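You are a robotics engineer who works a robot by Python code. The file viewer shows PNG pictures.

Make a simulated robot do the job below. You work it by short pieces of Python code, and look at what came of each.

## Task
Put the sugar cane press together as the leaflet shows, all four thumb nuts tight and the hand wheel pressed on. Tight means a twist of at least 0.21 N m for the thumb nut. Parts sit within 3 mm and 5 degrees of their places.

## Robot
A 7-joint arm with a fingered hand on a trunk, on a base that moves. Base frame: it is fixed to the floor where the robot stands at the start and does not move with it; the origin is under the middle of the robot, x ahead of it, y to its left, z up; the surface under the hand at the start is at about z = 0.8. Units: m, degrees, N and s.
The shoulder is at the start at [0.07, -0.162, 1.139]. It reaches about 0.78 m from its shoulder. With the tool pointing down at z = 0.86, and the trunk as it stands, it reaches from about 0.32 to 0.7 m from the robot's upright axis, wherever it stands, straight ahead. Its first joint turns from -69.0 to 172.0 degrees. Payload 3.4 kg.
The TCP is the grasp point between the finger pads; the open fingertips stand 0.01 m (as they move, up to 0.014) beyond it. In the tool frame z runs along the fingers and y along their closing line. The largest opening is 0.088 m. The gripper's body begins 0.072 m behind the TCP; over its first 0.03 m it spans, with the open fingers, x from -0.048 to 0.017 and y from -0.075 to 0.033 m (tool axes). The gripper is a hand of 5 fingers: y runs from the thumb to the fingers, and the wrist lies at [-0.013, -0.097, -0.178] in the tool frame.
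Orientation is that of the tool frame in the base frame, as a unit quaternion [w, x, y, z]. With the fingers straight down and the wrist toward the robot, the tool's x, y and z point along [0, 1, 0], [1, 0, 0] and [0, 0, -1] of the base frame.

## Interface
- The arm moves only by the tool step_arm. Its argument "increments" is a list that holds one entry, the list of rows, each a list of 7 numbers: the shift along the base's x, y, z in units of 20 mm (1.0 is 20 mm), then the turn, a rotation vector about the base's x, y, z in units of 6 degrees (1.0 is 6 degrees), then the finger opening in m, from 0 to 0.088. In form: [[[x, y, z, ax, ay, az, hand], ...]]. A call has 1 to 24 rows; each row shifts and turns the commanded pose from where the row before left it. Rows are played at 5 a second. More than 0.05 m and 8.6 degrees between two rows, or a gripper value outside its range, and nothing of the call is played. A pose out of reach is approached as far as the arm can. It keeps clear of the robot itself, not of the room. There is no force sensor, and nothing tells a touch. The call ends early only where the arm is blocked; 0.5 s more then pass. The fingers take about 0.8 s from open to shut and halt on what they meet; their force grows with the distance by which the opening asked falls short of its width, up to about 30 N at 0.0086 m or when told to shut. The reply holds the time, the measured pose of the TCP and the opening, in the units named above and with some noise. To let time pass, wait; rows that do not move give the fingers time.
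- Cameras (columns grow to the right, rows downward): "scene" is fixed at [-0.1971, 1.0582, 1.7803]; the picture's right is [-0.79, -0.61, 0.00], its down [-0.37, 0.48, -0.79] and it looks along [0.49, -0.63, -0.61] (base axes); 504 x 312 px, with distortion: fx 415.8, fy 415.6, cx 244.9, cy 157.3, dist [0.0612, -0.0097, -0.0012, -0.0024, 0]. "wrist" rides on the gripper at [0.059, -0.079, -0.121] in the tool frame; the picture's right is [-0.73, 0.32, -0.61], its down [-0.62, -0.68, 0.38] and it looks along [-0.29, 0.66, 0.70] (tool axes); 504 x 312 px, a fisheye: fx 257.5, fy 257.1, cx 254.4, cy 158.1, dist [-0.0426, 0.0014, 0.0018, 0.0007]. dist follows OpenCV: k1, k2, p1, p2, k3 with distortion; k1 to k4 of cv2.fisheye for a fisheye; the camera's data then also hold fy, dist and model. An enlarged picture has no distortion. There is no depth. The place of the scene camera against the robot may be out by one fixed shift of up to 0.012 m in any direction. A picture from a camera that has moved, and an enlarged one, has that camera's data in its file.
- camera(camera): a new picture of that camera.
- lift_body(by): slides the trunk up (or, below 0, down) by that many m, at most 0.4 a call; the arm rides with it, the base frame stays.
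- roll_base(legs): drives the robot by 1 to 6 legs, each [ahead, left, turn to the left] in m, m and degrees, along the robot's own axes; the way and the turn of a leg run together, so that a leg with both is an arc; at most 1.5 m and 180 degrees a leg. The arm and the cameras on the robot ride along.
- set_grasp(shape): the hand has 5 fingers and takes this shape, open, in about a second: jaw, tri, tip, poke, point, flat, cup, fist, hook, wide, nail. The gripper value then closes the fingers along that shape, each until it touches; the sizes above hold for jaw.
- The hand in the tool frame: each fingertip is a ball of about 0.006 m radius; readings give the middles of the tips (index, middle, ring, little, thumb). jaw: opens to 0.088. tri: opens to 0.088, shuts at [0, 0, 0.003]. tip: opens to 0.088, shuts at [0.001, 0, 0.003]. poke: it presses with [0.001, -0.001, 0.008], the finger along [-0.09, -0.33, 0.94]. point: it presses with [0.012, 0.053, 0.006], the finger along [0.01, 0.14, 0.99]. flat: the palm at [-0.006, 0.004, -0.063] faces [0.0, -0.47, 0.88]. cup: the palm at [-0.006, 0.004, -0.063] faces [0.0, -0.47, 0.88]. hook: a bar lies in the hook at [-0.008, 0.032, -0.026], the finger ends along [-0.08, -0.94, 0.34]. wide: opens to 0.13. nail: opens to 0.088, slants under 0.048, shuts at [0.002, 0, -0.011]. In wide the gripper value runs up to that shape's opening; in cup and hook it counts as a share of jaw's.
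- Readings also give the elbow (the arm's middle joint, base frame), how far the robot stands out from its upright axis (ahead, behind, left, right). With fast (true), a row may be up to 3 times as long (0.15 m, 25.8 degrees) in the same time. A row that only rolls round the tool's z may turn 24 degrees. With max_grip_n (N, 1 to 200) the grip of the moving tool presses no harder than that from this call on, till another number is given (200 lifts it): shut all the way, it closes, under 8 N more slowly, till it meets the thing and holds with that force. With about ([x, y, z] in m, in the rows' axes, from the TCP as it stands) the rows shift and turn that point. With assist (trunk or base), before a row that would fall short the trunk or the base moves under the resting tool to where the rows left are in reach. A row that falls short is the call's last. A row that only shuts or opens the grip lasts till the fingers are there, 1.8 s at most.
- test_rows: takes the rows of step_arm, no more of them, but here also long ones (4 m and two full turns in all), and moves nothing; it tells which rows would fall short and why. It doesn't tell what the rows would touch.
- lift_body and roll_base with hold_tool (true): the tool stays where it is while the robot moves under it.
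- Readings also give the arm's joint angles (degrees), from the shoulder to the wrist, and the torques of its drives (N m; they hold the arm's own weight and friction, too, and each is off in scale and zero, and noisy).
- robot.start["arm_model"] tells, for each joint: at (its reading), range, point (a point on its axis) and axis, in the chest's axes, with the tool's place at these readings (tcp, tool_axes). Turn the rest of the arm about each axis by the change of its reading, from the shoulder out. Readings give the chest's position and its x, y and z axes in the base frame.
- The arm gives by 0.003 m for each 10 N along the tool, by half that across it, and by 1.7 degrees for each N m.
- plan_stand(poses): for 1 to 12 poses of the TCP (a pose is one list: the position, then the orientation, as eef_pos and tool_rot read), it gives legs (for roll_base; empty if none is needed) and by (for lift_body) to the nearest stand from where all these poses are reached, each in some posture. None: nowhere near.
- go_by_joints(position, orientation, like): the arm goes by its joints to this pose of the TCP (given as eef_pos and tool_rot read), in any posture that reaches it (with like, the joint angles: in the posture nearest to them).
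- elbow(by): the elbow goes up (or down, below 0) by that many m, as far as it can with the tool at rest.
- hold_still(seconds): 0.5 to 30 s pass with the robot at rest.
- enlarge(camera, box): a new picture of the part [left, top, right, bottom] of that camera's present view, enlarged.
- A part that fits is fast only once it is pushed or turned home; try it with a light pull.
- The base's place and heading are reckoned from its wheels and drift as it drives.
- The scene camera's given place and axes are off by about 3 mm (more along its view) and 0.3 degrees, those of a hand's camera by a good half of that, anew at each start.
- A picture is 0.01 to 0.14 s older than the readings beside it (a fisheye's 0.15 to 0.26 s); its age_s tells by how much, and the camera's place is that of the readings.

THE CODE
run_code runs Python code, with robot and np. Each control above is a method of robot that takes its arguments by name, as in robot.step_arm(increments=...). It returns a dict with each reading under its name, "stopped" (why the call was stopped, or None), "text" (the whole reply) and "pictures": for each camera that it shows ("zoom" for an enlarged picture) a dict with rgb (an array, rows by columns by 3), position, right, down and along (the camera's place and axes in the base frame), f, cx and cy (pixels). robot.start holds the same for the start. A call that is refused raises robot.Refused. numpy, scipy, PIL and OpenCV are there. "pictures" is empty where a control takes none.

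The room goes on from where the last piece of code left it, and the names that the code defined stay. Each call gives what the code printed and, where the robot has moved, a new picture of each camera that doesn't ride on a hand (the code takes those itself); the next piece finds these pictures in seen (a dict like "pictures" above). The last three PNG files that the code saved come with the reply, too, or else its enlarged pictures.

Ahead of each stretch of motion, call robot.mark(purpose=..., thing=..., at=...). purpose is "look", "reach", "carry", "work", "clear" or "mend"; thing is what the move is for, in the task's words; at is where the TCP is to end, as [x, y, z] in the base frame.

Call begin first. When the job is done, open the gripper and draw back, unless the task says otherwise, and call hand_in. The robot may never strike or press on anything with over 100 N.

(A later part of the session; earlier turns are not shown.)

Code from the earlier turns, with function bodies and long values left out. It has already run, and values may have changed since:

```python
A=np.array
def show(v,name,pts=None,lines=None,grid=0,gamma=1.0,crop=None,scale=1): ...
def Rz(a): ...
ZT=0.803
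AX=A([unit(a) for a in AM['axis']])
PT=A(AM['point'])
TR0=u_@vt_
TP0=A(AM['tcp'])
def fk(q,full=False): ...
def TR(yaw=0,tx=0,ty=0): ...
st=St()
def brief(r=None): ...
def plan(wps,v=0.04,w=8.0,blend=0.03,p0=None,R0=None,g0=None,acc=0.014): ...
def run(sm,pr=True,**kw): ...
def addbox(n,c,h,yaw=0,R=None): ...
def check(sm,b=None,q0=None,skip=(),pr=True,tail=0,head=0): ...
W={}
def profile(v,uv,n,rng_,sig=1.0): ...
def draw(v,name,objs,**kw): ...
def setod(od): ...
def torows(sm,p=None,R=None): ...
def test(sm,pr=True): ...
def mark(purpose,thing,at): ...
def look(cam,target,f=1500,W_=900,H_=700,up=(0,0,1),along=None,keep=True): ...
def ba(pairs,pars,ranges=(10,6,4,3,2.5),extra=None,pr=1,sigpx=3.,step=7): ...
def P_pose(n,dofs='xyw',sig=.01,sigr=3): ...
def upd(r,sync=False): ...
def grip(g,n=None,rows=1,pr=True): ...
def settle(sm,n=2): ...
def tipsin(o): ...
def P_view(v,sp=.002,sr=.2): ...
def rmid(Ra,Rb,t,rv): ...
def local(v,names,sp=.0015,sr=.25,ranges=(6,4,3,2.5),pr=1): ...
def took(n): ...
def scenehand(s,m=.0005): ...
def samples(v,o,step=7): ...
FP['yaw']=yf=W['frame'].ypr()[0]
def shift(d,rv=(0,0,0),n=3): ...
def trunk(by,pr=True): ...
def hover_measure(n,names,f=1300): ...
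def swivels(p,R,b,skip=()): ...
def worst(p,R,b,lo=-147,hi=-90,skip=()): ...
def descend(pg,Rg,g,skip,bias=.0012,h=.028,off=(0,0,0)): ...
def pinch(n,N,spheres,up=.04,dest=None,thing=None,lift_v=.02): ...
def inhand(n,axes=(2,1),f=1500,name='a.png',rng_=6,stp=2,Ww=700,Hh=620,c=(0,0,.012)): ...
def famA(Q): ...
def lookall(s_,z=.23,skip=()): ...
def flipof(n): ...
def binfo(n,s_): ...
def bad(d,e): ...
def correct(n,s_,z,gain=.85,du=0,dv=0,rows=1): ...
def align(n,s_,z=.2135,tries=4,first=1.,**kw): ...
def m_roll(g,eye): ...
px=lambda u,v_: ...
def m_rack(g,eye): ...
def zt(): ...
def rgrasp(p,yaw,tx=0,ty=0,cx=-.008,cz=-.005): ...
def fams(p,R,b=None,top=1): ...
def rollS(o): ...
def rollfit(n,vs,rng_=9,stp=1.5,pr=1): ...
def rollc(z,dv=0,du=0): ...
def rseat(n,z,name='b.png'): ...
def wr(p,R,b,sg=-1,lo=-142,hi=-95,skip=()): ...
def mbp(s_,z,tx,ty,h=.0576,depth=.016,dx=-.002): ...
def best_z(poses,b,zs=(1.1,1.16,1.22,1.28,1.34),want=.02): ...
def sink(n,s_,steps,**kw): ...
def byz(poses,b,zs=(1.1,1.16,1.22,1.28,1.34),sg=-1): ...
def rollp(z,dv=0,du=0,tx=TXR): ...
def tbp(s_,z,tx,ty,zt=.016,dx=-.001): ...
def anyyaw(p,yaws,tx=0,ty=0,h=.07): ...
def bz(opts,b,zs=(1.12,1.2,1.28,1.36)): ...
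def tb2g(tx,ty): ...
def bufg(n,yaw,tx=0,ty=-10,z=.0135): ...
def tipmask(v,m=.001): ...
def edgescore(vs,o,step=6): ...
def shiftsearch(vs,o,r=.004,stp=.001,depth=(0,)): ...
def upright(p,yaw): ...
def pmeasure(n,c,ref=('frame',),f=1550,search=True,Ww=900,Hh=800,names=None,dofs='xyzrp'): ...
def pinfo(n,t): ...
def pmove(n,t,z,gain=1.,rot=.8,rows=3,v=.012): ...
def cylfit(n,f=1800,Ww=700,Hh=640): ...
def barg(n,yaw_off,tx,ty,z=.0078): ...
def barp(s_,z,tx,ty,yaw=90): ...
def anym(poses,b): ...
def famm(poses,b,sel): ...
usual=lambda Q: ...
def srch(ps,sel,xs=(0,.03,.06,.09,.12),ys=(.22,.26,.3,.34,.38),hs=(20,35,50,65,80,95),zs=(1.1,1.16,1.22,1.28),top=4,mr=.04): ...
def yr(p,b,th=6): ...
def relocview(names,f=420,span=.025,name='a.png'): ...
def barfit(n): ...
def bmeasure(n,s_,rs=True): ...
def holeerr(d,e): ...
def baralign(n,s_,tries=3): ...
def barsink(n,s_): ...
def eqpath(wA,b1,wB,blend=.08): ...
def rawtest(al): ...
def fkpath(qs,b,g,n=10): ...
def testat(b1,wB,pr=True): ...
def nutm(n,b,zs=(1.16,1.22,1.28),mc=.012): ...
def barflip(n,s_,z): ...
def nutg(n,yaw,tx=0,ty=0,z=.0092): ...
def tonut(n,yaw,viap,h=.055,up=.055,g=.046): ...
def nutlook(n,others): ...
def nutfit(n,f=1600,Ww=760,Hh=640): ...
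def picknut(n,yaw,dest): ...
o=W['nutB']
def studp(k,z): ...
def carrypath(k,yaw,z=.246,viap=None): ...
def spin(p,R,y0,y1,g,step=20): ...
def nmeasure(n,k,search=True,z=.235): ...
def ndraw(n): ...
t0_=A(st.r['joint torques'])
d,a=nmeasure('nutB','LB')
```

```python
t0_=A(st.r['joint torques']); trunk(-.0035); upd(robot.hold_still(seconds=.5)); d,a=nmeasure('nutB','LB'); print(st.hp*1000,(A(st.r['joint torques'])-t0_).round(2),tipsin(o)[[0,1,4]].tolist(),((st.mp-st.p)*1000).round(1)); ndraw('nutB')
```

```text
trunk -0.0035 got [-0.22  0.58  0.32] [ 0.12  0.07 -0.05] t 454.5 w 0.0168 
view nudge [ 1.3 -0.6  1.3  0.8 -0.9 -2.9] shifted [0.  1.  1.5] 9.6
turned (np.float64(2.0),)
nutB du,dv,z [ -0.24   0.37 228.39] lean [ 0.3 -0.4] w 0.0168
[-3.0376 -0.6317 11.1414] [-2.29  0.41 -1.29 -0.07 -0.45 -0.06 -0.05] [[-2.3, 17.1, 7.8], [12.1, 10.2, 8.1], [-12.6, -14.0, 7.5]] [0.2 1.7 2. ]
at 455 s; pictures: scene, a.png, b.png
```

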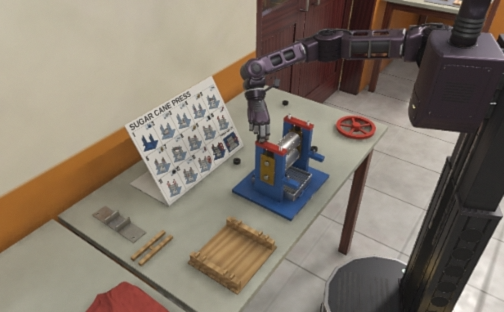

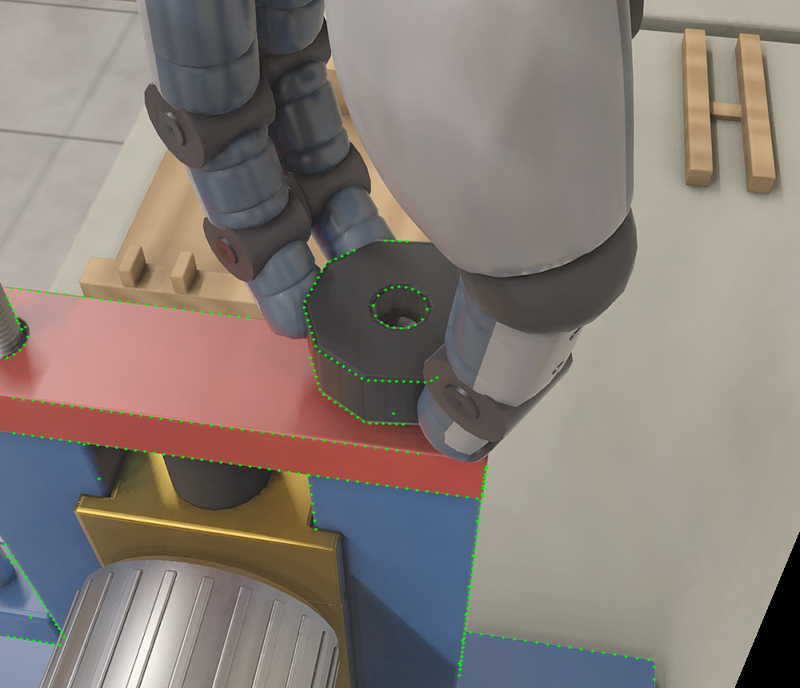

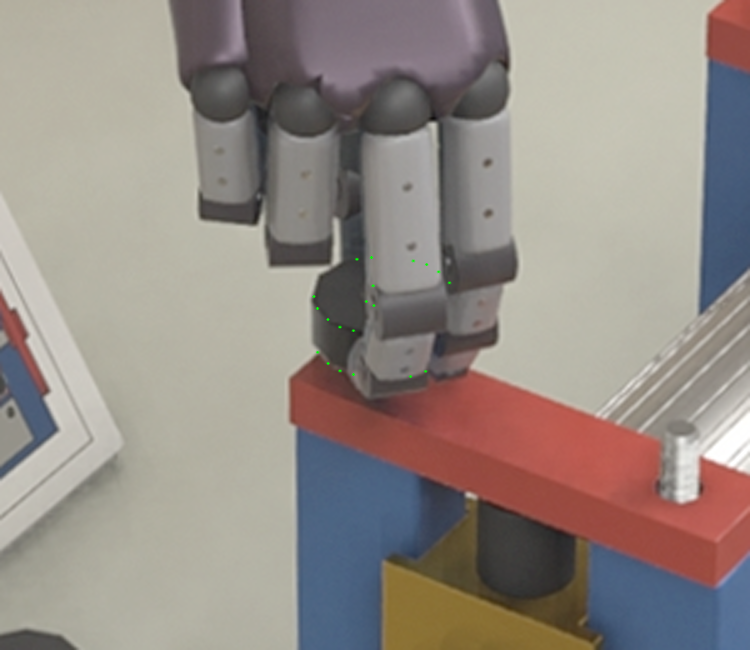

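```python
def yawof(R): return float(np.degrees(np.arctan2(R[1,1],R[0,1])))
def screwpath(c,y1,g,dz=0.,step=8.3,hp1=None):
    "turn about the upright axis through c; the tool comes upright and its offset blends to hp1"
    y0=yawof(st.R); y0=y0+360 if y0<-100 else y0; n=int(np.ceil(abs(y1-y0)/step)); out=[]
    r0=Rz(-y0)@((st.p-c)*[1,1,0]); r1=r0 if hp1 is None else -(TR(0)@A([*hp1,0.])); T0=Rz(-y0)@st.R
    for t in np.arange(1,n+1)/n:
        y=y0+(y1-y0)*t; u=min(1,t*2); out.append((A([c[0],c[1],st.p[2]+dz*t])+Rz(y)@(r0+(r1-r0)*u),Rz(y)@rmid(T0,TR(0),u,[0,0,0]),g))
    return out
SC=studp('LB',0)-[.0013,-.0006,0]; print((st.p-SC)[:2]*1000,yawof(st.R)); yaw0=o.ypr()[0]
sm=screwpath(SC,-30,0.,hp1=(-.001,-.001)); assert test(sm)
mark('work','thumb nut',sm[-1][0]); t0_=A(st.r['joint torques']); run(settle(sm,3))
d,a=nmeasure('nutB','LB',search=2); print(st.hp*1000,(o.ypr()[0]-yaw0+170+18)%36-18,tipsin(o)[[0,1,4]].tolist(),A(st.r['joint torques'])); ndraw('nutB')
```

```text
[-1.5589 -3.9642] 139.98808645047612
test(21 rows): every row is in reach
t 459.9 p [0.4195 0.1917 1.0415] dp [3.8 1.4 2.7] dr [ 0.3 -0.4  0. ] w 0.0177 q [ 105  -13 -130   69   92  -81  133] el [ 0.32 -0.    1.34] base [-0.047 -0.092 25.366  1.286] 
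view nudge [-1.1  1.3  1.4  0.   1.2 -3. ] shifted [2.  2.  1.5] 9.76
turned (np.float64(2.0),)
nutB du,dv,z [ -0.3    0.87 227.8 ] lean [ 0.8 -1.2] w 0.0177
[-3.4878 -2.8952 12.3629] 1.947691174189174 [[-1.1, 19.1, 9.5], [13.1, 11.7, 9.7], [-10.9, -12.9, 9.5]] [11.31 -0.44  3.97 -2.41  0.07  0.42  0.17]
at 460 s; pictures: scene, a.png, b.png
```

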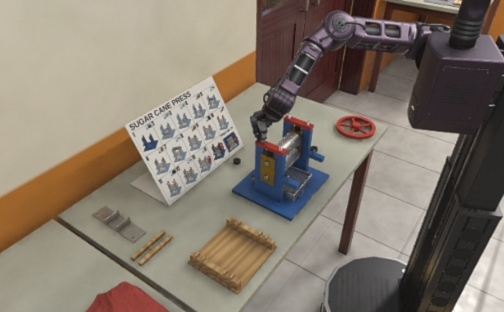

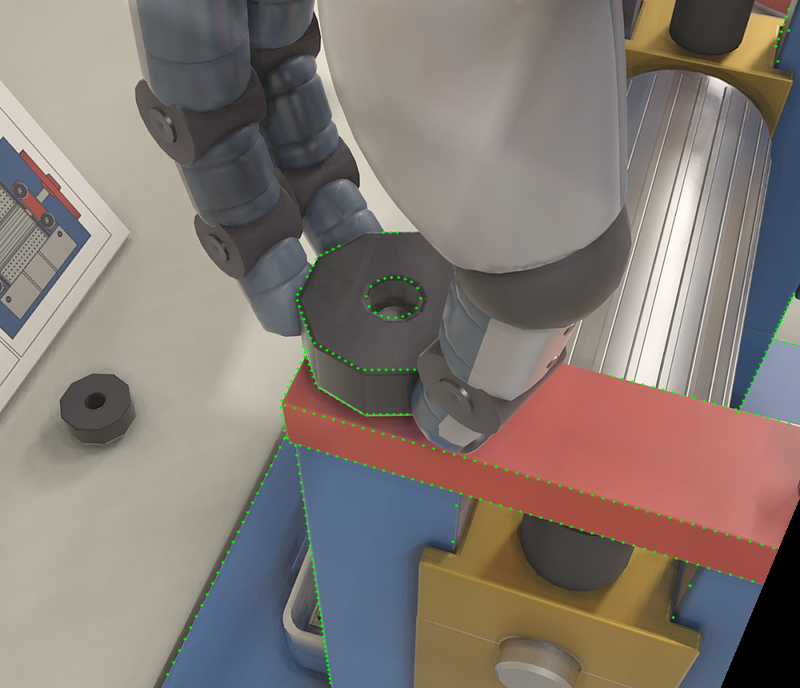

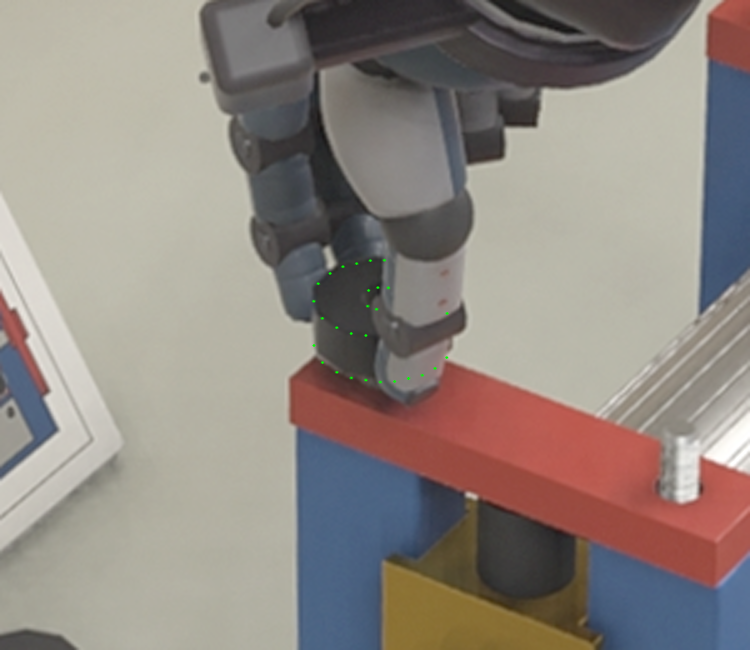

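```python
print(AX[6],PT[6],TP0,TR0.T@AX[6],TR0.T@(PT[6]-TP0),st.r["joints allow a turn about the tool's z of"])
def ease(total,mx,a=7.):
    "steps that rise and fall, none over mx"
    n=2
    while True:
        w=np.minimum(mx,np.minimum(np.arange(1,n+1),np.arange(n,0,-1))*a)
        if w.sum()>=abs(total): return w*total/w.sum()
        n+=1
print(ease(170,22,8).round(1),ease(-170,13,6.5).round(1))
c=studp('LB',.2278+.0125)-[.0001,.0003,.0013]
def strokepath(c,y0,y1,g):
    ys=y0+np.cumsum(ease(y1-y0,22,8)); return [(c,TR(y),g) for y in ys]
for yh,yl in((145,-25),(150,-25),(155,-28)):
    al=strokepath(c,-30,yh,.046)+[(c,TR(y),0.) for y in np.linspace(yh,yl,9)[1:]]; print(yh,yl,robot.test_rows(increments=[torows(al)])['text'].split('\n')[0][:200])
```

```text
[ 0.6021 -0.0021 -0.7984] [ 0.4049 -0.2899  0.1097] [ 0.4688 -0.2777 -0.0242] [0.     0.6019 0.7986] [-0.0126 -0.0639 -0.1339] [10.0, -100.0]
[ 7.6 15.1 20.8 20.8 20.8 20.8 20.8 20.8 15.1  7.6] [ -6.1 -12.1 -12.1 -12.1 -12.1 -12.1 -12.1 -12.1 -12.1 -12.1 -12.1 -12.1 -12.1 -12.1  -6.1]
145 -25 every row is in reach
150 -25 every row is in reach
155 -28 every row is in reach
at 460 s; pictures: scene
```

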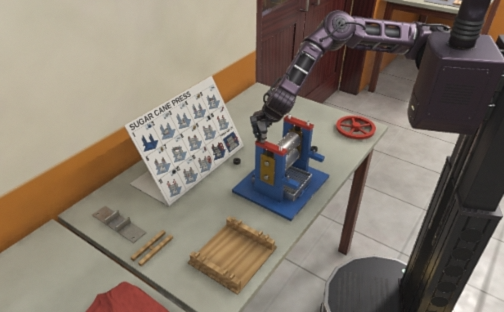

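```python
def windback(c,yh,g=.046):
    y0=yawof(st.R); y0=y0+360 if y0<-100 else y0
    sm=[(st.p,st.R,g)]+strokepath(c,y0,yh,g); run(sm,pr=False)
st.hn=None; st.held=np.zeros((0,4)); ybefore=o.ypr()[0]
windback(c,150); brief(); upd(robot.hold_still(seconds=.5))
d,a=nmeasure('nutB','LB',search=2); print((o.ypr()[0]-ybefore+18)%36-18,tipsin(o)[[0,1,4]].tolist(),A(st.r['joint torques'])); ndraw('nutB')
```

```text
t 463.7 p [0.4147 0.1913 1.0412] dp [-0.9  2.3  0.9] dr [0.3 0.2 0.1] w 0.0466 q [  86    2 -103   37  136  -81  -96] el [ 0.37 -0.05  1.26] base [-0.047 -0.091 25.366  1.288] 
view nudge [ 1.2 -0.1  1.8  2.7 -0.8 -4.2] shifted [0. 0. 0.] 9.8
turned (np.float64(0.0),)
nutB du,dv,z [ -0.1    0.03 228.21] lean [0.4 0. ] w 0.0466
1.0333501553063087 [[-12.0, -27.9, 8.4], [-23.4, -19.1, 8.6], [16.1, 25.5, 8.1]] [14.76 -0.65  3.71 -1.27  0.39  0.11  0.2 ]
at 464 s; pictures: scene, a.png, b.png
```

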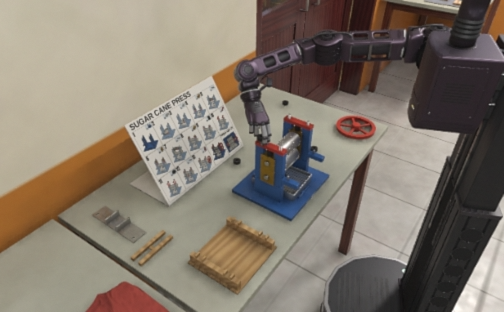

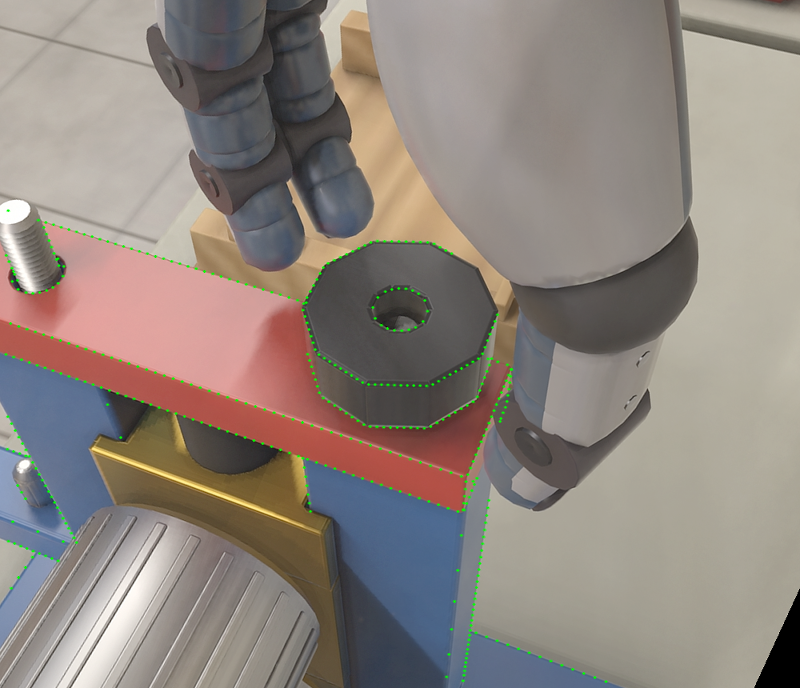

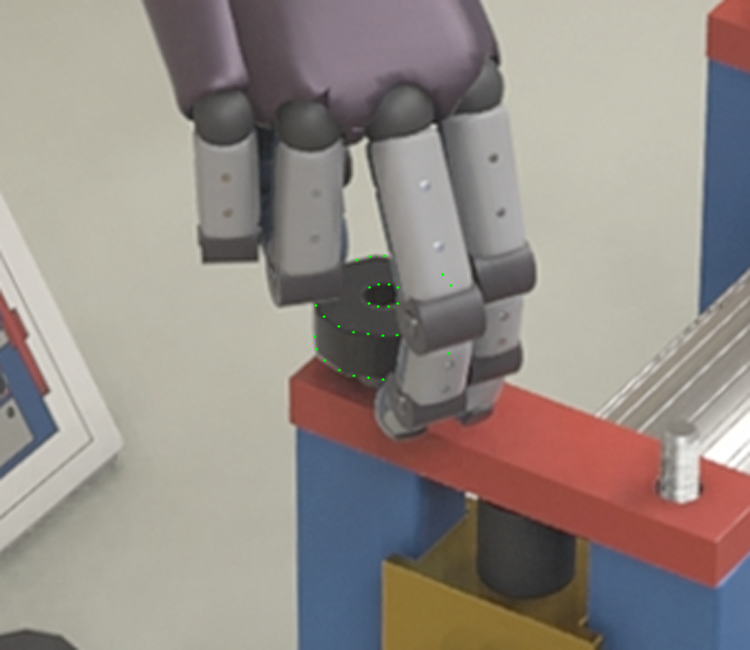

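```python
def nutz(n,k,zr=.0025):
    "height and turn of a nut on its stud, from the scene camera"
    o=W[n]; s=look('scene',studp(k,.23),f=2500,W_=260,H_=220,keep=False); scenehand(s,0.); ba([(s,W['frame'])],P_view(s,.0005,.03),ranges=(3,2.5),pr=0)
    z0=o.p[2]-ZT; best=(-1,)
    for dz in np.arange(-zr,zr+1e-6,.00025):
        for y in range(0,36,4):
            o.p=studp(k,z0+dz); o.R=Rz(y); idx,ts,uv,n_=samples(s,o,3); sc=np.minimum(profile(s,uv,n_,1)[1][:,1:-1].mean(1),14).mean() if len(idx) else 0
            if sc>best[0]: best=(sc,dz,y)
    o.p=studp(k,z0+best[1]); o.R=Rz(best[2]); ba([(s,o)],P_pose(n,'zw',.0005,3),ranges=(2,2,2),step=3,pr=0); st.s=s
    return (o.p[2]-ZT)*1000,o.ypr()[0]%36
def turn(c,yl,mx=12.5):
    y0=yawof(st.R); y0=y0+360 if y0<-100 else y0
    run([(st.p,TR(y),0.) for y in y0+np.cumsum(ease(yl-y0,mx,6.5))],pr=False)
def stroke(n,k,yh,yl,N=20,off=(0,0,0),first=False,mx=12.5):
    o=W[n]; c=studp(k,o.p[2]-ZT+.0124)-A(off); y0=yawof(st.R); y0=y0+360 if y0<-100 else y0
    sm=[] if first else [(st.p,st.R,.046)]+strokepath(c,y0,yh,.046)+[(c,TR(yh),.046)]
    p,R=(st.p,st.R) if first else (c,TR(yh)); run(sm+[(p,R,0.)],pr=False,max_grip_n=N); tp=tipsin(o)[[0,1,4],2]; w0=st.r['gripper_width']
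    turn(c,yl,mx); z,y=nutz(n,k)
    print('t',st.r['time_s'],'z %.2f turn %.1f'%(z,y),'tips z',tp.tolist(),tipsin(o)[[0,1,4],2].tolist(),'w',w0,st.r['gripper_width'],'dp',((st.mp-st.p)*1000).round(1),'dyaw %.2f'%((yawof(st.mR)-yl+180)%360-180),'tq',A(st.r['joint torques'])[4:].tolist(),'q',st.q[[3,5,6]].round().tolist(),'trunk %.3f'%st.base[3]); return z,y
print(nutz('nutB','LB'))
OFF=(.0005,.001,.0015)
for i in range(3): stroke('nutB','LB',145,-25,off=OFF,first=(i==0))
draw(st.s,'b.png',[o],scale=3,step=4,gamma=.7)
```

```text
(np.float64(228.45772707432786), np.float64(19.93439684678237))
t 469.8 z 227.64 turn 24.1 tips z [7.4, 7.6, 8.1] [9.7, 9.1, 9.7] w 0.0194 0.018 dp [0.4 1.3 0.5] dyaw 0.31 tq [-1.23, 0.61, 0.46] q [73.0, -81.0, 132.0] trunk 1.285
t 478.8 z 226.84 turn 23.9 tips z [7.7, 8.3, 10.2] [6.5, 7.6, 8.5] w 0.0212 0.0191 dp [ 1.  -0.9 -1. ] dyaw 0.33 tq [-0.9, 0.12, 0.33] q [73.0, -81.0, 132.0] trunk 1.291
t 487.7 z 226.07 turn 20.0 tips z [6.3, 6.8, 9.0] [6.2, 7.5, 9.0] w 0.0208 0.0169 dp [ 1.3 -1.1 -1.3] dyaw 0.27 tq [-1.3, 0.69, 0.4] q [73.0, -80.0, 132.0] trunk 1.289
at 488 s; pictures: scene, b.png
```

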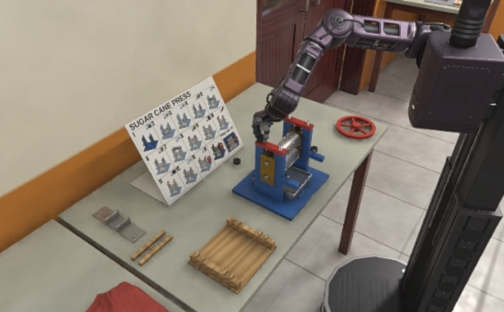

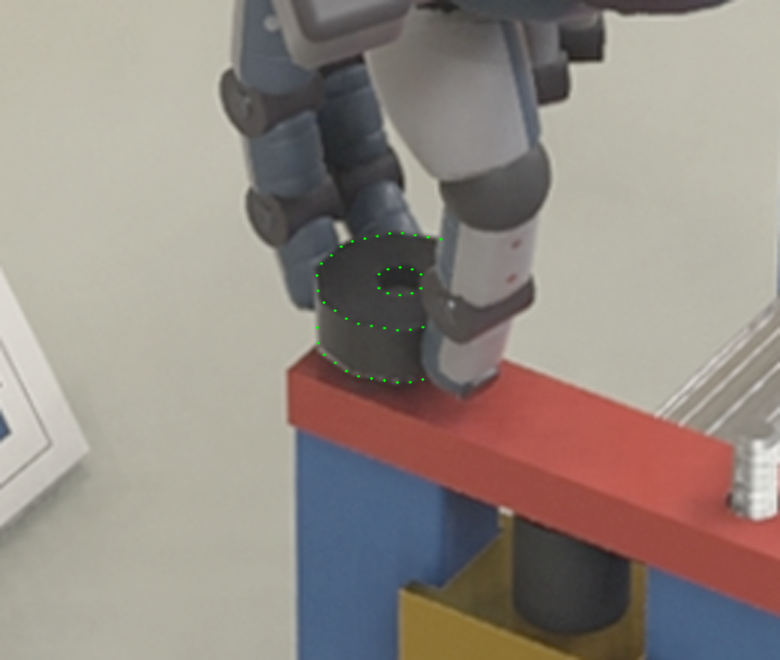

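```python
OFF=(.0005,.0005,.001)
for i in range(6):
    z0=(o.p[2]-ZT)*1000; z,y=stroke('nutB','LB',145,-25,off=OFF)
    if z<222.5 or z0-z<.35: break
draw(st.s,'b.png',[o],scale=3,step=4,gamma=.7)
```

```text
t 496.6 z 225.40 turn 27.9 tips z [7.7, 7.8, 9.2] [9.2, 9.7, 10.8] w 0.0239 0.0193 dp [2.3 1.  0.2] dyaw 0.15 tq [-0.94, 0.13, 0.3] q [73.0, -81.0, 132.0] trunk 1.289
t 505.6 z 224.81 turn 23.7 tips z [8.7, 7.6, 8.5] [8.9, 8.2, 9.1] w 0.0201 0.0189 dp [ 0.5 -2.2 -0.7] dyaw 0.36 tq [-0.94, 1.02, 0.33] q [73.0, -81.0, 132.0] trunk 1.292
t 514.3 z 224.33 turn 24.0 tips z [7.7, 7.7, 9.2] [6.6, 8.1, 9.5] w 0.0214 0.0169 dp [ 0.3 -3.3 -0.9] dyaw 0.32 tq [-0.99, 1.14, 0.43] q [74.0, -81.0, 131.0] trunk 1.280
t 523.3 z 223.56 turn 28.0 tips z [7.5, 8.3, 9.4] [8.2, 8.4, 9.4] w 0.0228 0.0179 dp [ 0.9 -3.3 -0.9] dyaw 0.04 tq [-0.91, 0.7, 0.34] q [74.0, -81.0, 132.0] trunk 1.280
t 532.0 z 223.01 turn 20.1 tips z [9.2, 9.1, 10.0] [8.2, 9.4, 10.2] w 0.0254 0.0197 dp [ 2.   1.5 -0.2] dyaw 0.27 tq [-0.11, -0.41, 0.26] q [74.0, -81.0, 131.0] trunk 1.269
t 541.3 z 223.24 turn 8.2 tips z [9.0, 9.0, 9.8] [8.6, 7.8, 16.5] w 0.0189 0.0038 dp [11.7  2.1  0.6] dyaw 0.55 tq [3.04, -0.61, -0.3] q [74.0, -80.0, 131.0] trunk 1.271
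at 541 s; pictures: scene, b.png
```

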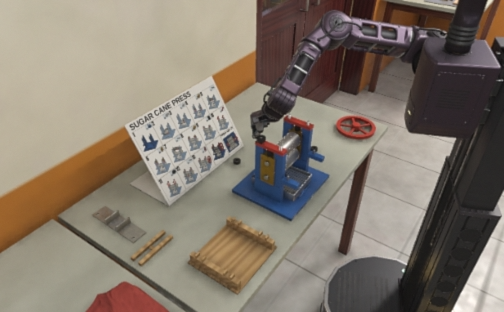

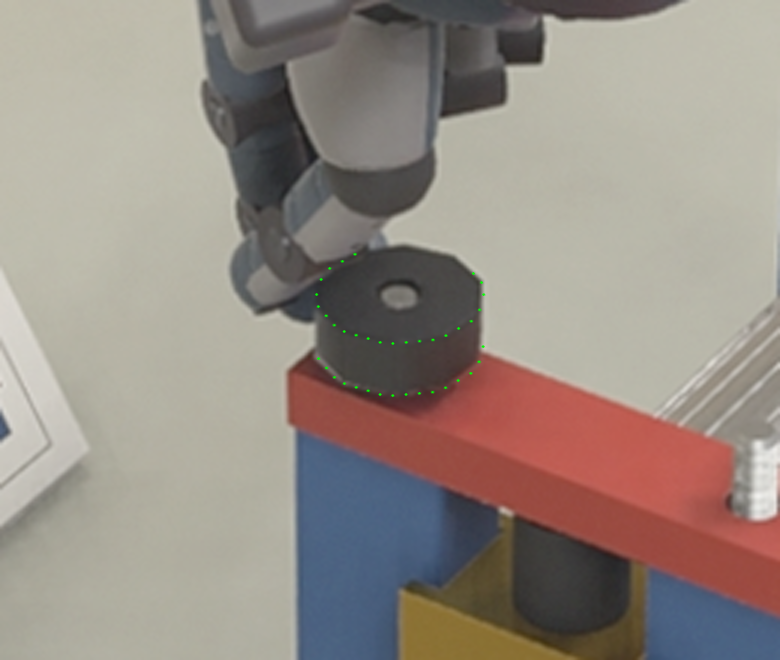

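```python
T=st.mp+A(st.r['fingertips'])@st.mR.T; print(((T-studp('LB',.223))@st.mR*1000).round(1),A(st.r['joint torques']))
v=look('wrist',studp('LB',.235),f=1250,W_=900,H_=760); show(v,'a.png',gamma=.7)
```

```text
[[  9.5  16.3  -8.6]
 [ -3.5  17.7  -7.9]
 [-14.9   5.8 -67.4]
 [-25.2   5.8 -71.6]
 [ 17.1  16.5 -16.4]] [ 9.6  -3.95  6.28  2.34  3.04 -0.61 -0.3 ]
at 541 s; pictures: a.png
```

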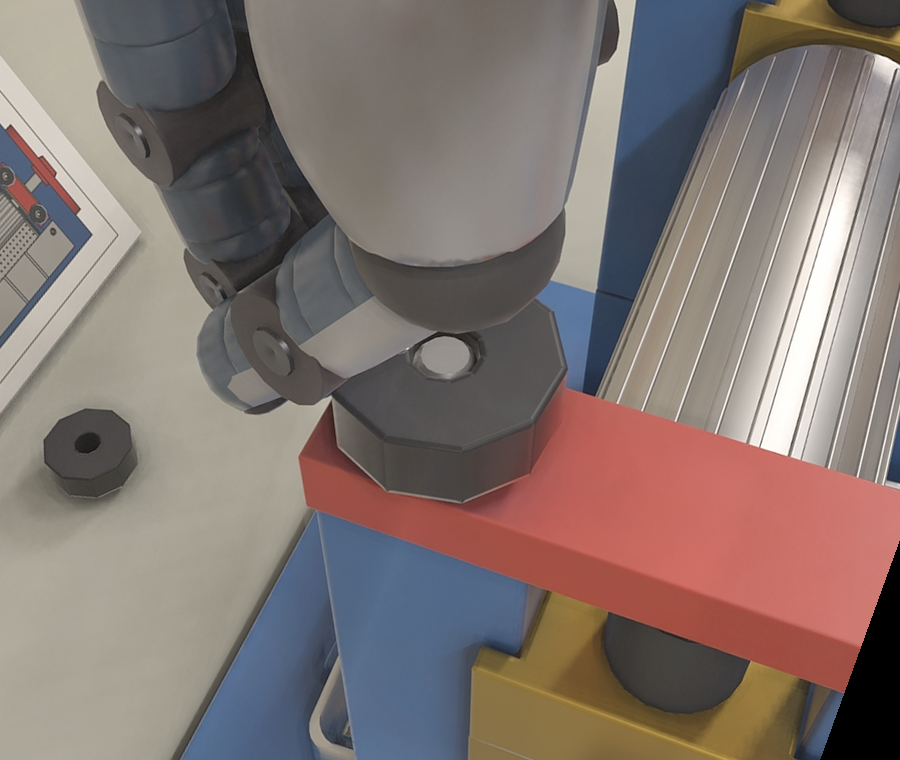

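```python
mark('mend','thumb nut',st.p+[0,0,.016])
yb=nutz('nutB','LB'); p0=st.p.copy(); run(settle([(p0+[.004,0,.009],st.R,.0),(p0+[.002,0,.017],st.R,.046)],3))
d,a=nmeasure('nutB','LB',search=2); print(yb,o.ypr()[0]%36,nutz('nutB','LB'),A(st.r['joint torques'])); ndraw('nutB')
```

```text
t 542.8 p [0.4181 0.1901 1.0532] dp [0.9 1.3 0.5] dr [-0.2  0.1  0.4] w 0.0463 q [ 108  -10 -127   74   90  -81  129] el [ 0.32 -0.02  1.35] base [-0.047 -0.091 25.366  1.272] 
view nudge [-1.1  0.   0.8  0.7  1.9 -4. ] shifted [0. 0. 0.] 9.89
turned (np.float64(4.0),)
nutB du,dv,z [  0.02   0.71 223.05] lean [ 0.2 -1.7] w 0.0463
(np.float64(223.22531726074402), np.float64(8.16763803824938)) 13.53754851638541 (np.float64(223.20820121063545), np.float64(8.159086642103022)) [12.58  1.82  3.42 -3.37 -0.39 -0.17  0.14]
at 543 s; pictures: scene, a.png, b.png
```

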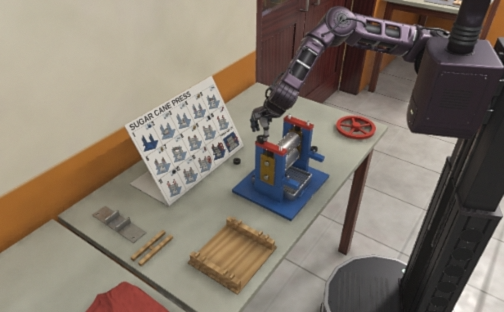

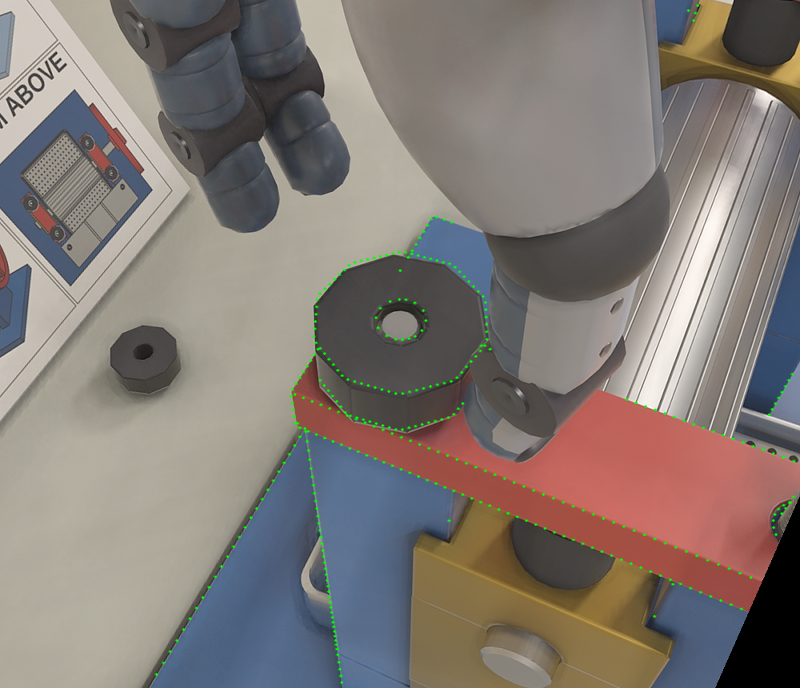

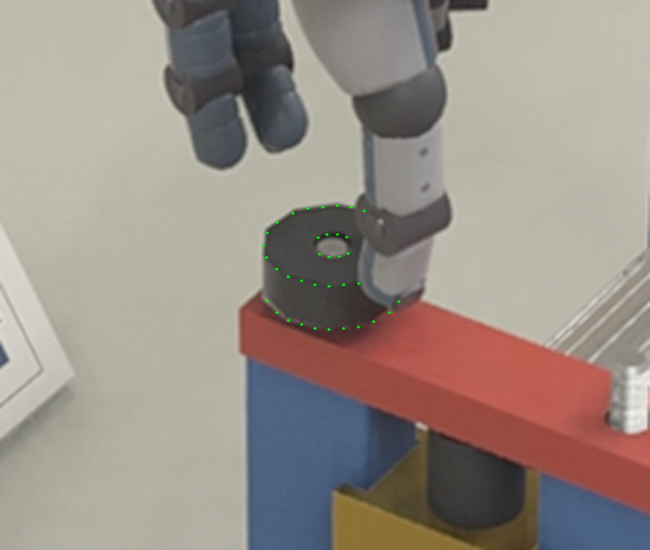

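```python
def wrench(dtau):
    "force and moment at the TCP (world) from a change of the joint torques"
    p,R,ax,pt=fk(st.q,True); Rc=Rz(st.base[2]); J=np.vstack([np.cross(ax,p-pt).T,ax.T]); Wt=np.diag(1/A([.4,.4,.3,.2,.06,.05,.03]))
    x=np.linalg.lstsq(np.vstack([Wt@J.T,np.diag([1/30,1/30,1/30,1/.3,1/.3,1/2.])]),np.r_[Wt@dtau,np.zeros(6)],rcond=None)[0]; return Rc@x[:3],Rc@x[3:]
def tqm(n=1): return A(st.r['joint torques'])
def nutturn(n,k):
    o=W[n]; v=look('wrist',studp(k,.235),f=1250,W_=800,H_=700,keep=False); tipmask(v); local(v,['frame','BAR1','BAR2'],pr=0,ranges=(24,12,6,4,3)); st.v=v
    o.p=studp(k,o.p[2]-ZT); y0=o.ypr()[0]; best=(-1,)
    for y in np.arange(-18,18,1.5):
        o.R=Rz(y0+y); idx,ts,uv,n_=samples(v,o,5); sc=np.minimum(profile(v,uv,n_,3)[1].max(1),3.).mean()
        if sc>best[0]: best=(sc,y)
    o.R=Rz(y0+best[1]); ba([(v,o)],P_pose(n,'xyzw',.0004,3),ranges=(6,4,3),step=5,pr=0); return o.ypr()[0]%36
mark('work','thumb nut',studp('LB',.2355))
c=studp('LB',.223+.0124)-A(OFF); YH=40
sm=plan([(c+[0,0,.012],TR(20),.046),(c,TR(YH),.046,.012)],blend=.006,w=8.4); run(settle(sm,1),pr=False)
tau_open=tqm(); grip(0.,200,pr=False); upd(robot.hold_still(seconds=.5)); tau0=tqm(); print(tau_open,tau0,tipsin(o)[[0,1,4]].tolist(),nutturn('nutB','LB'))
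def twist(n,k,step,tau0):
    run(settle([(st.p,TR(yawof(st.R)-step),0.)],2),pr=False); f,m=wrench(tqm()-tau0); T=A(st.r['fingertips'])
    print('yaw %.0f'%yawof(st.R),'lag %.2f'%((yawof(st.mR)-yawof(st.R)+180)%360-180),'F',f.round(1),'M',m.round(2),'t7 %.2f'%(tqm()-tau0)[6],'nut %.1f'%nutturn(n,k),'w',st.r['gripper_width'],'tips xy',(T[[0,1,4],:2]*1000).round(1).tolist()); return m[2]
for i in range(3): twist('nutB','LB',5,tau0)
draw(st.v,'a.png',[o],gamma=.7,step=8)
```

```text
[12.58  0.53  5.08 -1.65 -0.46  0.28  0.11] [13.85  1.29  5.45 -2.88 -0.92 -0.02  0.13] [[8.9, 14.2, 8.4], [16.8, 3.2, 9.2], [-16.1, -7.0, 8.1]] 12.574220187244585
yaw 35 lag 0.23 F [ 1.6 -0.4 -1.1] M [-0.3  -0.03 -0.28] t7 0.03 nut 13.4 w 0.0158 tips xy [[6.0, 14.4], [-7.5, 15.3], [-1.2, -17.6]]
yaw 30 lag 0.04 F [-0.6 -0.6  1.1] M [-0.26  0.06 -0.19] t7 0.02 nut 13.9 w 0.014 tips xy [[12.3, 9.4], [-6.5, 15.7], [-1.6, -17.1]]
yaw 25 lag 0.82 F [ 0.4 -7.5 -1. ] M [ 0.22 -0.18 -0.3 ] t7 0.08 nut 14.3 w 0.0151 tips xy [[5.8, 12.7], [-8.1, 16.5], [-3.2, -16.4]]
at 551 s; pictures: scene, a.png
```

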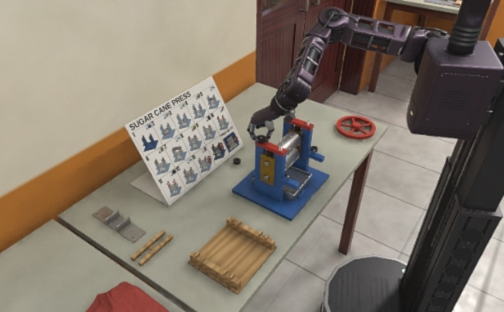

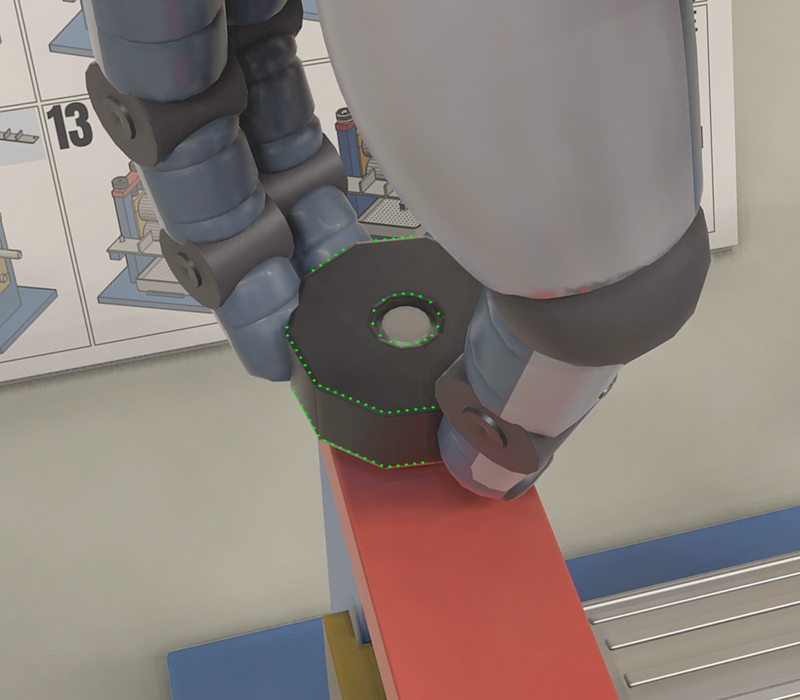

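```python
r=robot.camera(camera='wrist'); print([k for k in r if k not in('text','pictures')]); print(r['text'][:400])
TT=[]
for i in range(12):
    r=robot.test_rows(increments=[[[0,0,0,0,0,0,0.]]]) if i%2 else robot.camera(camera='wrist')
    if 'joint torques' in r: TT.append(r['joint torques'])
print(A(TT)); print(st.r['text'])
```

```text
['stopped', 'taken']
taken
[]
time_s: 551.2
eef_pos: [0.4139, 0.1996, 1.0357]
tool_rot: [-0.001, 0.511, 0.859, 0.0]
gripper_width: 0.0151
shape: tri
fingertips: [[0.0058, 0.0127, 0.0022], [-0.0081, 0.0165, 0.0033], [-0.0216, -0.0035, -0.0542], [-0.0311, -0.0046, -0.0588], [-0.0032, -0.0164, 0.0019]]
joint angles: [100.5, 9.9, -115.2, 94.9, 58.3, -65.5, 97.8]
joint torques: [12.74, 4.1, 3.21, -2.95, -0.41, -1.42, 0.21]
elbow: [0.3865, -0.0943, 1.3131]
joints allow a turn about the tool's z of: [70.0, -50.0]
trunk travel left (down, up): [-0.757, 0.183]
robot x, y, heading: [-0.037, -0.1013, 28.1]
stands out: [0.588, 0.261, 0.261, 0.261]
chest position: [-0.0343, -0.1062, 1.2695]
chest axes: [[0.8813, 0.4726, -0.0009], [-0.4726, 0.8813, -0.001], [0.0004, 0.0013, 1.0]]
at 551 s; pictures: scene
```

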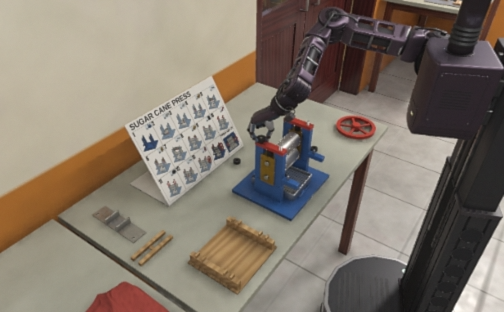

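```python
def tqavg(n=3):
    T=[]
    for i in range(n): upd(robot.hold_still(seconds=.5)); T.append(tqm())
    return A(T)
T1=tqavg(3); print(T1,[np.round(a,2) for a in wrench(T1.mean(0)-tau0)])
twist('nutB','LB',6,tau0); T2=tqavg(2); print(T2,[np.round(a,2) for a in wrench(T2.mean(0)-tau0)],st.r['fingertips'])
draw(st.v,'a.png',[o],gamma=.7,step=8,scale=.8)
```

```text
[[12.88  4.31  2.8  -3.26 -0.33 -1.55  0.17]
 [13.2   4.16  2.68 -3.41 -0.2  -1.5   0.17]
 [12.97  4.34  2.77 -3.22 -0.26 -1.57  0.22]] [array([ 1.4 , -7.55, -1.02]), array([ 0.06,  0.06, -0.32])]
yaw 19 lag 1.14 F [ 1.9 -6.5 -1.5] M [-0.27 -0.05 -0.59] t7 0.09 nut 25.1 w 0.0151 tips xy [[6.1, 11.5], [-7.9, 17.1], [-2.3, -17.2]]
[[12.98  4.16  2.53 -3.48 -0.26 -1.74  0.25]
 [13.07  4.36  2.58 -3.41 -0.25 -1.66  0.26]] [array([ 1.45, -7.39, -1.36]), array([ 0.01, -0.05, -0.47])] [[0.0072, 0.0116, 0.0035], [-0.0088, 0.0173, 0.0033], [-0.0216, -0.0035, -0.0542], [-0.0311, -0.0046, -0.0588], [-0.0023, -0.0172, 0.0018]]
at 554 s; pictures: scene, a.png
```

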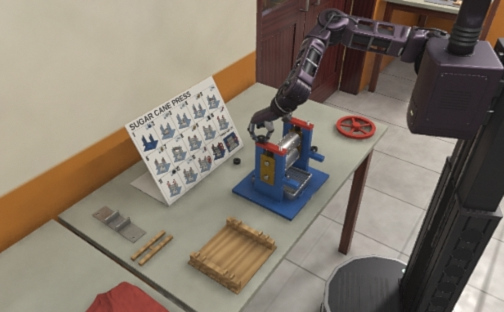

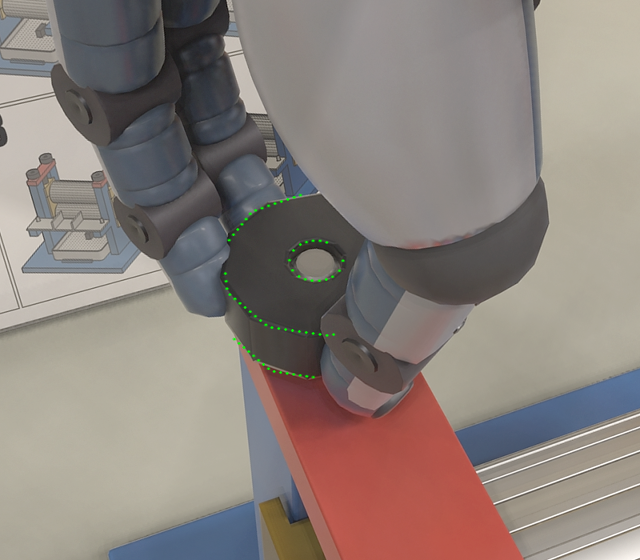

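```python
lag1=(yawof(st.mR)-yawof(st.R)); grip(.046,pr=False); T3=tqavg(2); lag0=(yawof(st.mR)-yawof(st.R))
print(T3,[np.round(a,2) for a in wrench(T2.mean(0)-T3.mean(0))],'spring back',round(lag1-lag0,2),'nut',nutturn('nutB','LB'),nutz('nutB','LB'))
draw(st.v,'a.png',[o,W['BAR2']],gamma=.7,step=8,scale=.9)
```

```text
[[13.09  0.22  4.97 -1.96 -0.48  0.05  0.17]
 [13.02  0.18  5.11 -1.91 -0.5   0.07  0.15]] [array([ 4.17, -7.06, -0.1 ]), array([ 0.04,  0.12, -0.34])] spring back 1.01 nut 13.688842726853526 (np.float64(223.29055851968772), np.float64(12.152973124015652))
at 557 s; pictures: scene, a.png
```

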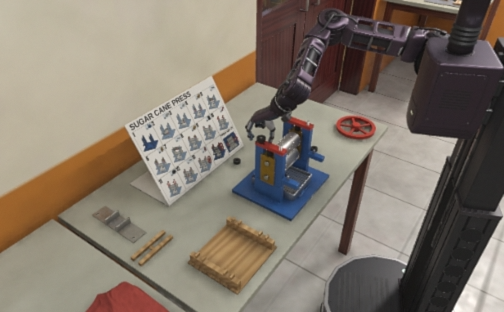

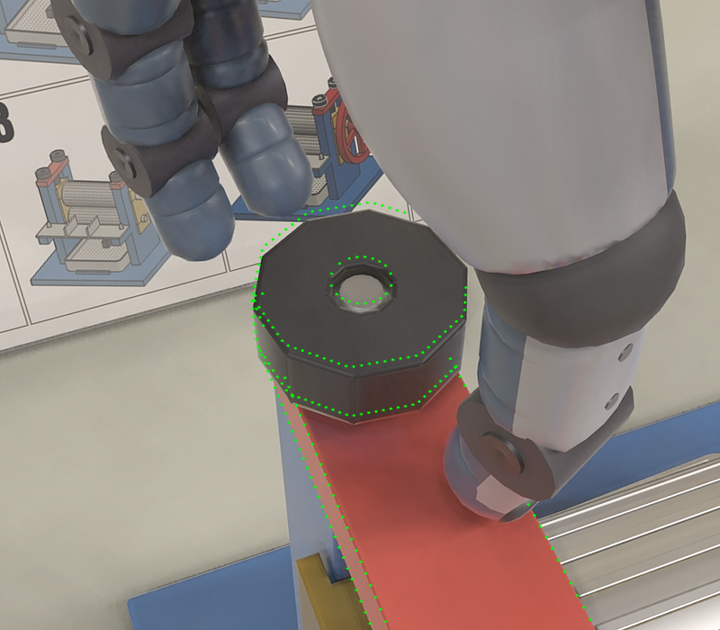

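```python
o.p=studp('LB',.223); addbox('nutB',studp('LB',.231),[.014,.014,.007],yf)
mark('clear','thumb nut',st.mp+[0,0,.06])
sm,ok=tonut('nutC',80,[.41,-.10,1.09],up=.06)
if ok:
    mark('reach','thumb nut',nutg('nutC',80)[0]); run(settle(sm,3)); v=nutlook('nutC',['frame','nutD']); draw(v,'a.png',[W[k] for k in('nutC','nutD','frame')],step=7,gamma=.7,scale=.8)
```

```text
rows 20 margin 8.9 end q [ 27  66 -69  99  84 -24 -37] clear [(0.032, 'shaft2', 2, 12), (0.036, 'shaft2', 3, 11), (0.045, 'nutB', 4, 2)]
test(20 rows): every row is in reach
t 561.6 p [ 0.3956 -0.1395  0.867 ] dp [ 1.   0.7 -1.5] dr [ 0.3 -0.1 -0.1] w 0.0459 q [  77   69 -125  107   82  -10  -20] el [ 0.35 -0.4   1.23] base [-0.048 -0.093 25.366  1.279] 
ba n 157 median |r| 0.64 px inl 0.81
reloc shift mm [ 0.5  1.2 -0. ] deg -0.59
shifted [-1.  0.  0.] 5.0
ba n 143 median |r| 0.39 px inl 0.95
p=[ 0.3949 -0.1412  0.8013] ypr=[9.02 0.   0.  ] [0.  0.2 0. ]
at 562 s; pictures: scene, a.png
```

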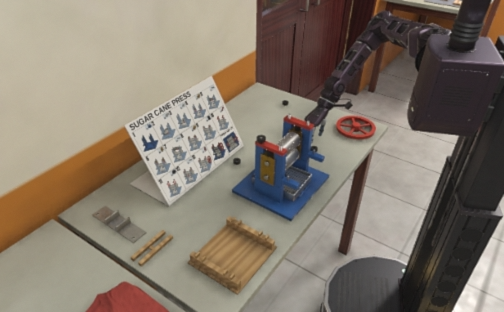

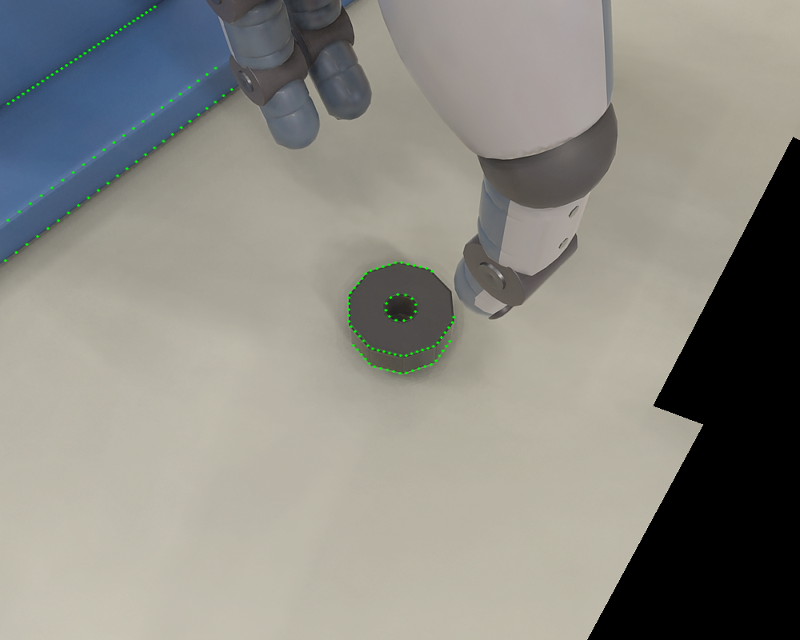

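```python
def turnod(da):
    od=st.od.copy(); pr_=Rz(-od[2])@(st.mp-[od[0],od[1],0]); od[2]+=da; od[:2]=(st.mp-Rz(od[2])@pr_)[:2]; setod(od)
turnod(.59); print(st.base); v=nutlook('nutC',[])
o=W['nutC']; picknut('nutC',80,studp('LF',.247))
for y0,y1 in((150,-10),(160,-15),(170,-20),(175,-25)):
    sm,pt,Rt=carrypath('LF',y0,viap=[.39,-.09,1.11]); al=sm[1::2]+[sm[-1]]+spin(pt,Rt,y0,y1,0.,25); print(y0,y1,len(al),robot.test_rows(increments=[torows(al)])['text'].split('\n')[0][:160])
m,c=check(sm,head=1,tail=3)
```

```text
(np.float64(-0.047555274872649565), np.float64(-0.0918601123600621), np.float64(25.36785384242389), np.float64(1.2794))
shifted [0. 0. 0.] 5.0
ba n 143 median |r| 0.38 px inl 0.94
p=[ 0.395  -0.1412  0.8013] ypr=[9.34 0.   0.  ] [ 0. -0.  0.]
rows 5 margin 45.5 end q [ 26  65 -68  97  84 -24 -39] clear [(0.063, 'fbase', 2, 4), (0.065, 'shaft2', 0, 0), (0.066, 'fbase', 2, 3)]
test(5 rows): every row is in reach
at grasp: err mm [2.5 1.7 0.8] q [  61.   63. -117.   96.   95.   -6.  -37.] el [ 0.32 -0.38  1.2 ]
in hand [-0.1321 -1.8495 12.9738] [-179.9   -0.3  160.6]
w 0.021 [[-1.7, 18.9, 9.2], [12.0, 14.6, 9.9], [-6.0, -16.8, 11.5]]
shifted [-1.  0.  0.] 4.85
turned (np.float64(-4.0),)
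ba n 163 median |r| 0.51 px inl 0.86
in hand [ 0.2393 -0.3639 12.927 ] [-179.5    2.5  163.5]
p=[ 0.3952 -0.1384  0.8301] ypr=[ 6.54 -2.73  0.32] w 0.0201 [[-0.8, 17.6, 9.0], [11.6, 12.7, 9.3], [-5.5, -17.2, 10.4]]
150 -10 17 every row is in reach
160 -15 18 every row is in reach
170 -20 19 every row is in reach
175 -25 19 would fall short: row 9 (row 9: joint 5, 6 at its end (1 is at the shoulder); short by 0.005 m and 1.0 degrees; another posture of the arm reaches the last pose
rows 21 margin -1.4 end q None clear [(0.038, 'studLF', 39, 17), (0.04, 'shaft2', 7, 4), (0.045, 'shaft2', 2, 3)]
at 566 s; pictures: scene, a.png
```

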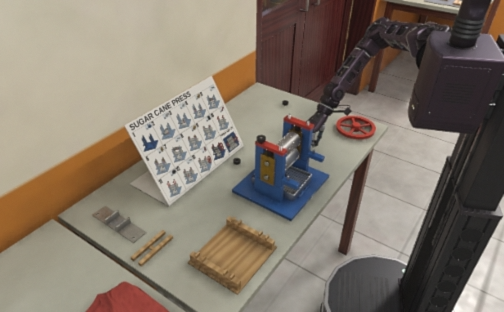

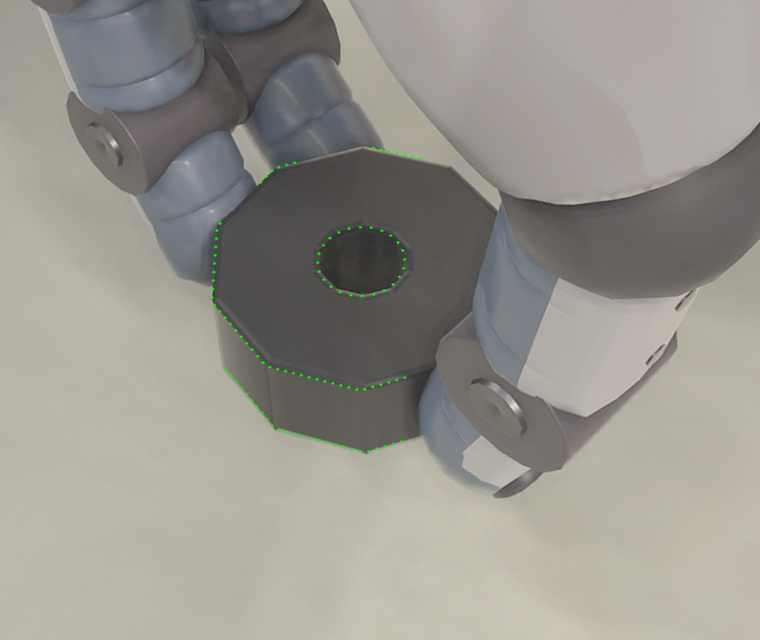

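```python
sm,pt,Rt=carrypath('LF',162,z=.2445,viap=[.39,-.09,1.11]); assert test(sm); run(settle(sm,3))
d,a=nmeasure('nutC','LF')
def nutalign(n,k,d,tries=3):
    for i in range(tries):
        pmove(n,studp(k,0),.2405,1. if np.hypot(d[0],d[1])>2 else .75,rot=.5); d,a=nmeasure(n,k)
        if np.hypot(d[0],d[1])<.9: return True,d
    return False,d
ok,d=nutalign('nutC','LF',d); ndraw('nutC')
```

```text
test(20 rows): every row is in reach
t 571.7 p [0.3451 0.1871 1.0582] dp [ 1.7 -0.  -0.4] dr [ 0.1 -0.1 -0. ] w 0.0225 q [ 86   5 -98  58 127 -80 -88] el [ 0.38 -0.07  1.28] base [-0.046 -0.09  25.368  1.306] 
view nudge [ 1.5 -0.7  2.7  2.9 -2.1 -6.1] shifted [ 0.  -2.  -1.5] 9.56
turned (np.float64(-4.0),)
nutC du,dv,z [  1.08   0.41 246.17] lean [-2.5  1.9] w 0.0225
view nudge [ 0.9  0.1  1.5  1.1 -0.3 -4.7] shifted [1. 1. 0.] 9.82
turned (np.float64(2.0),)
nutC du,dv,z [  0.1   -0.63 240.74] lean [-2.1  2.3] w 0.0225
at 573 s; pictures: scene, a.png, b.png
```

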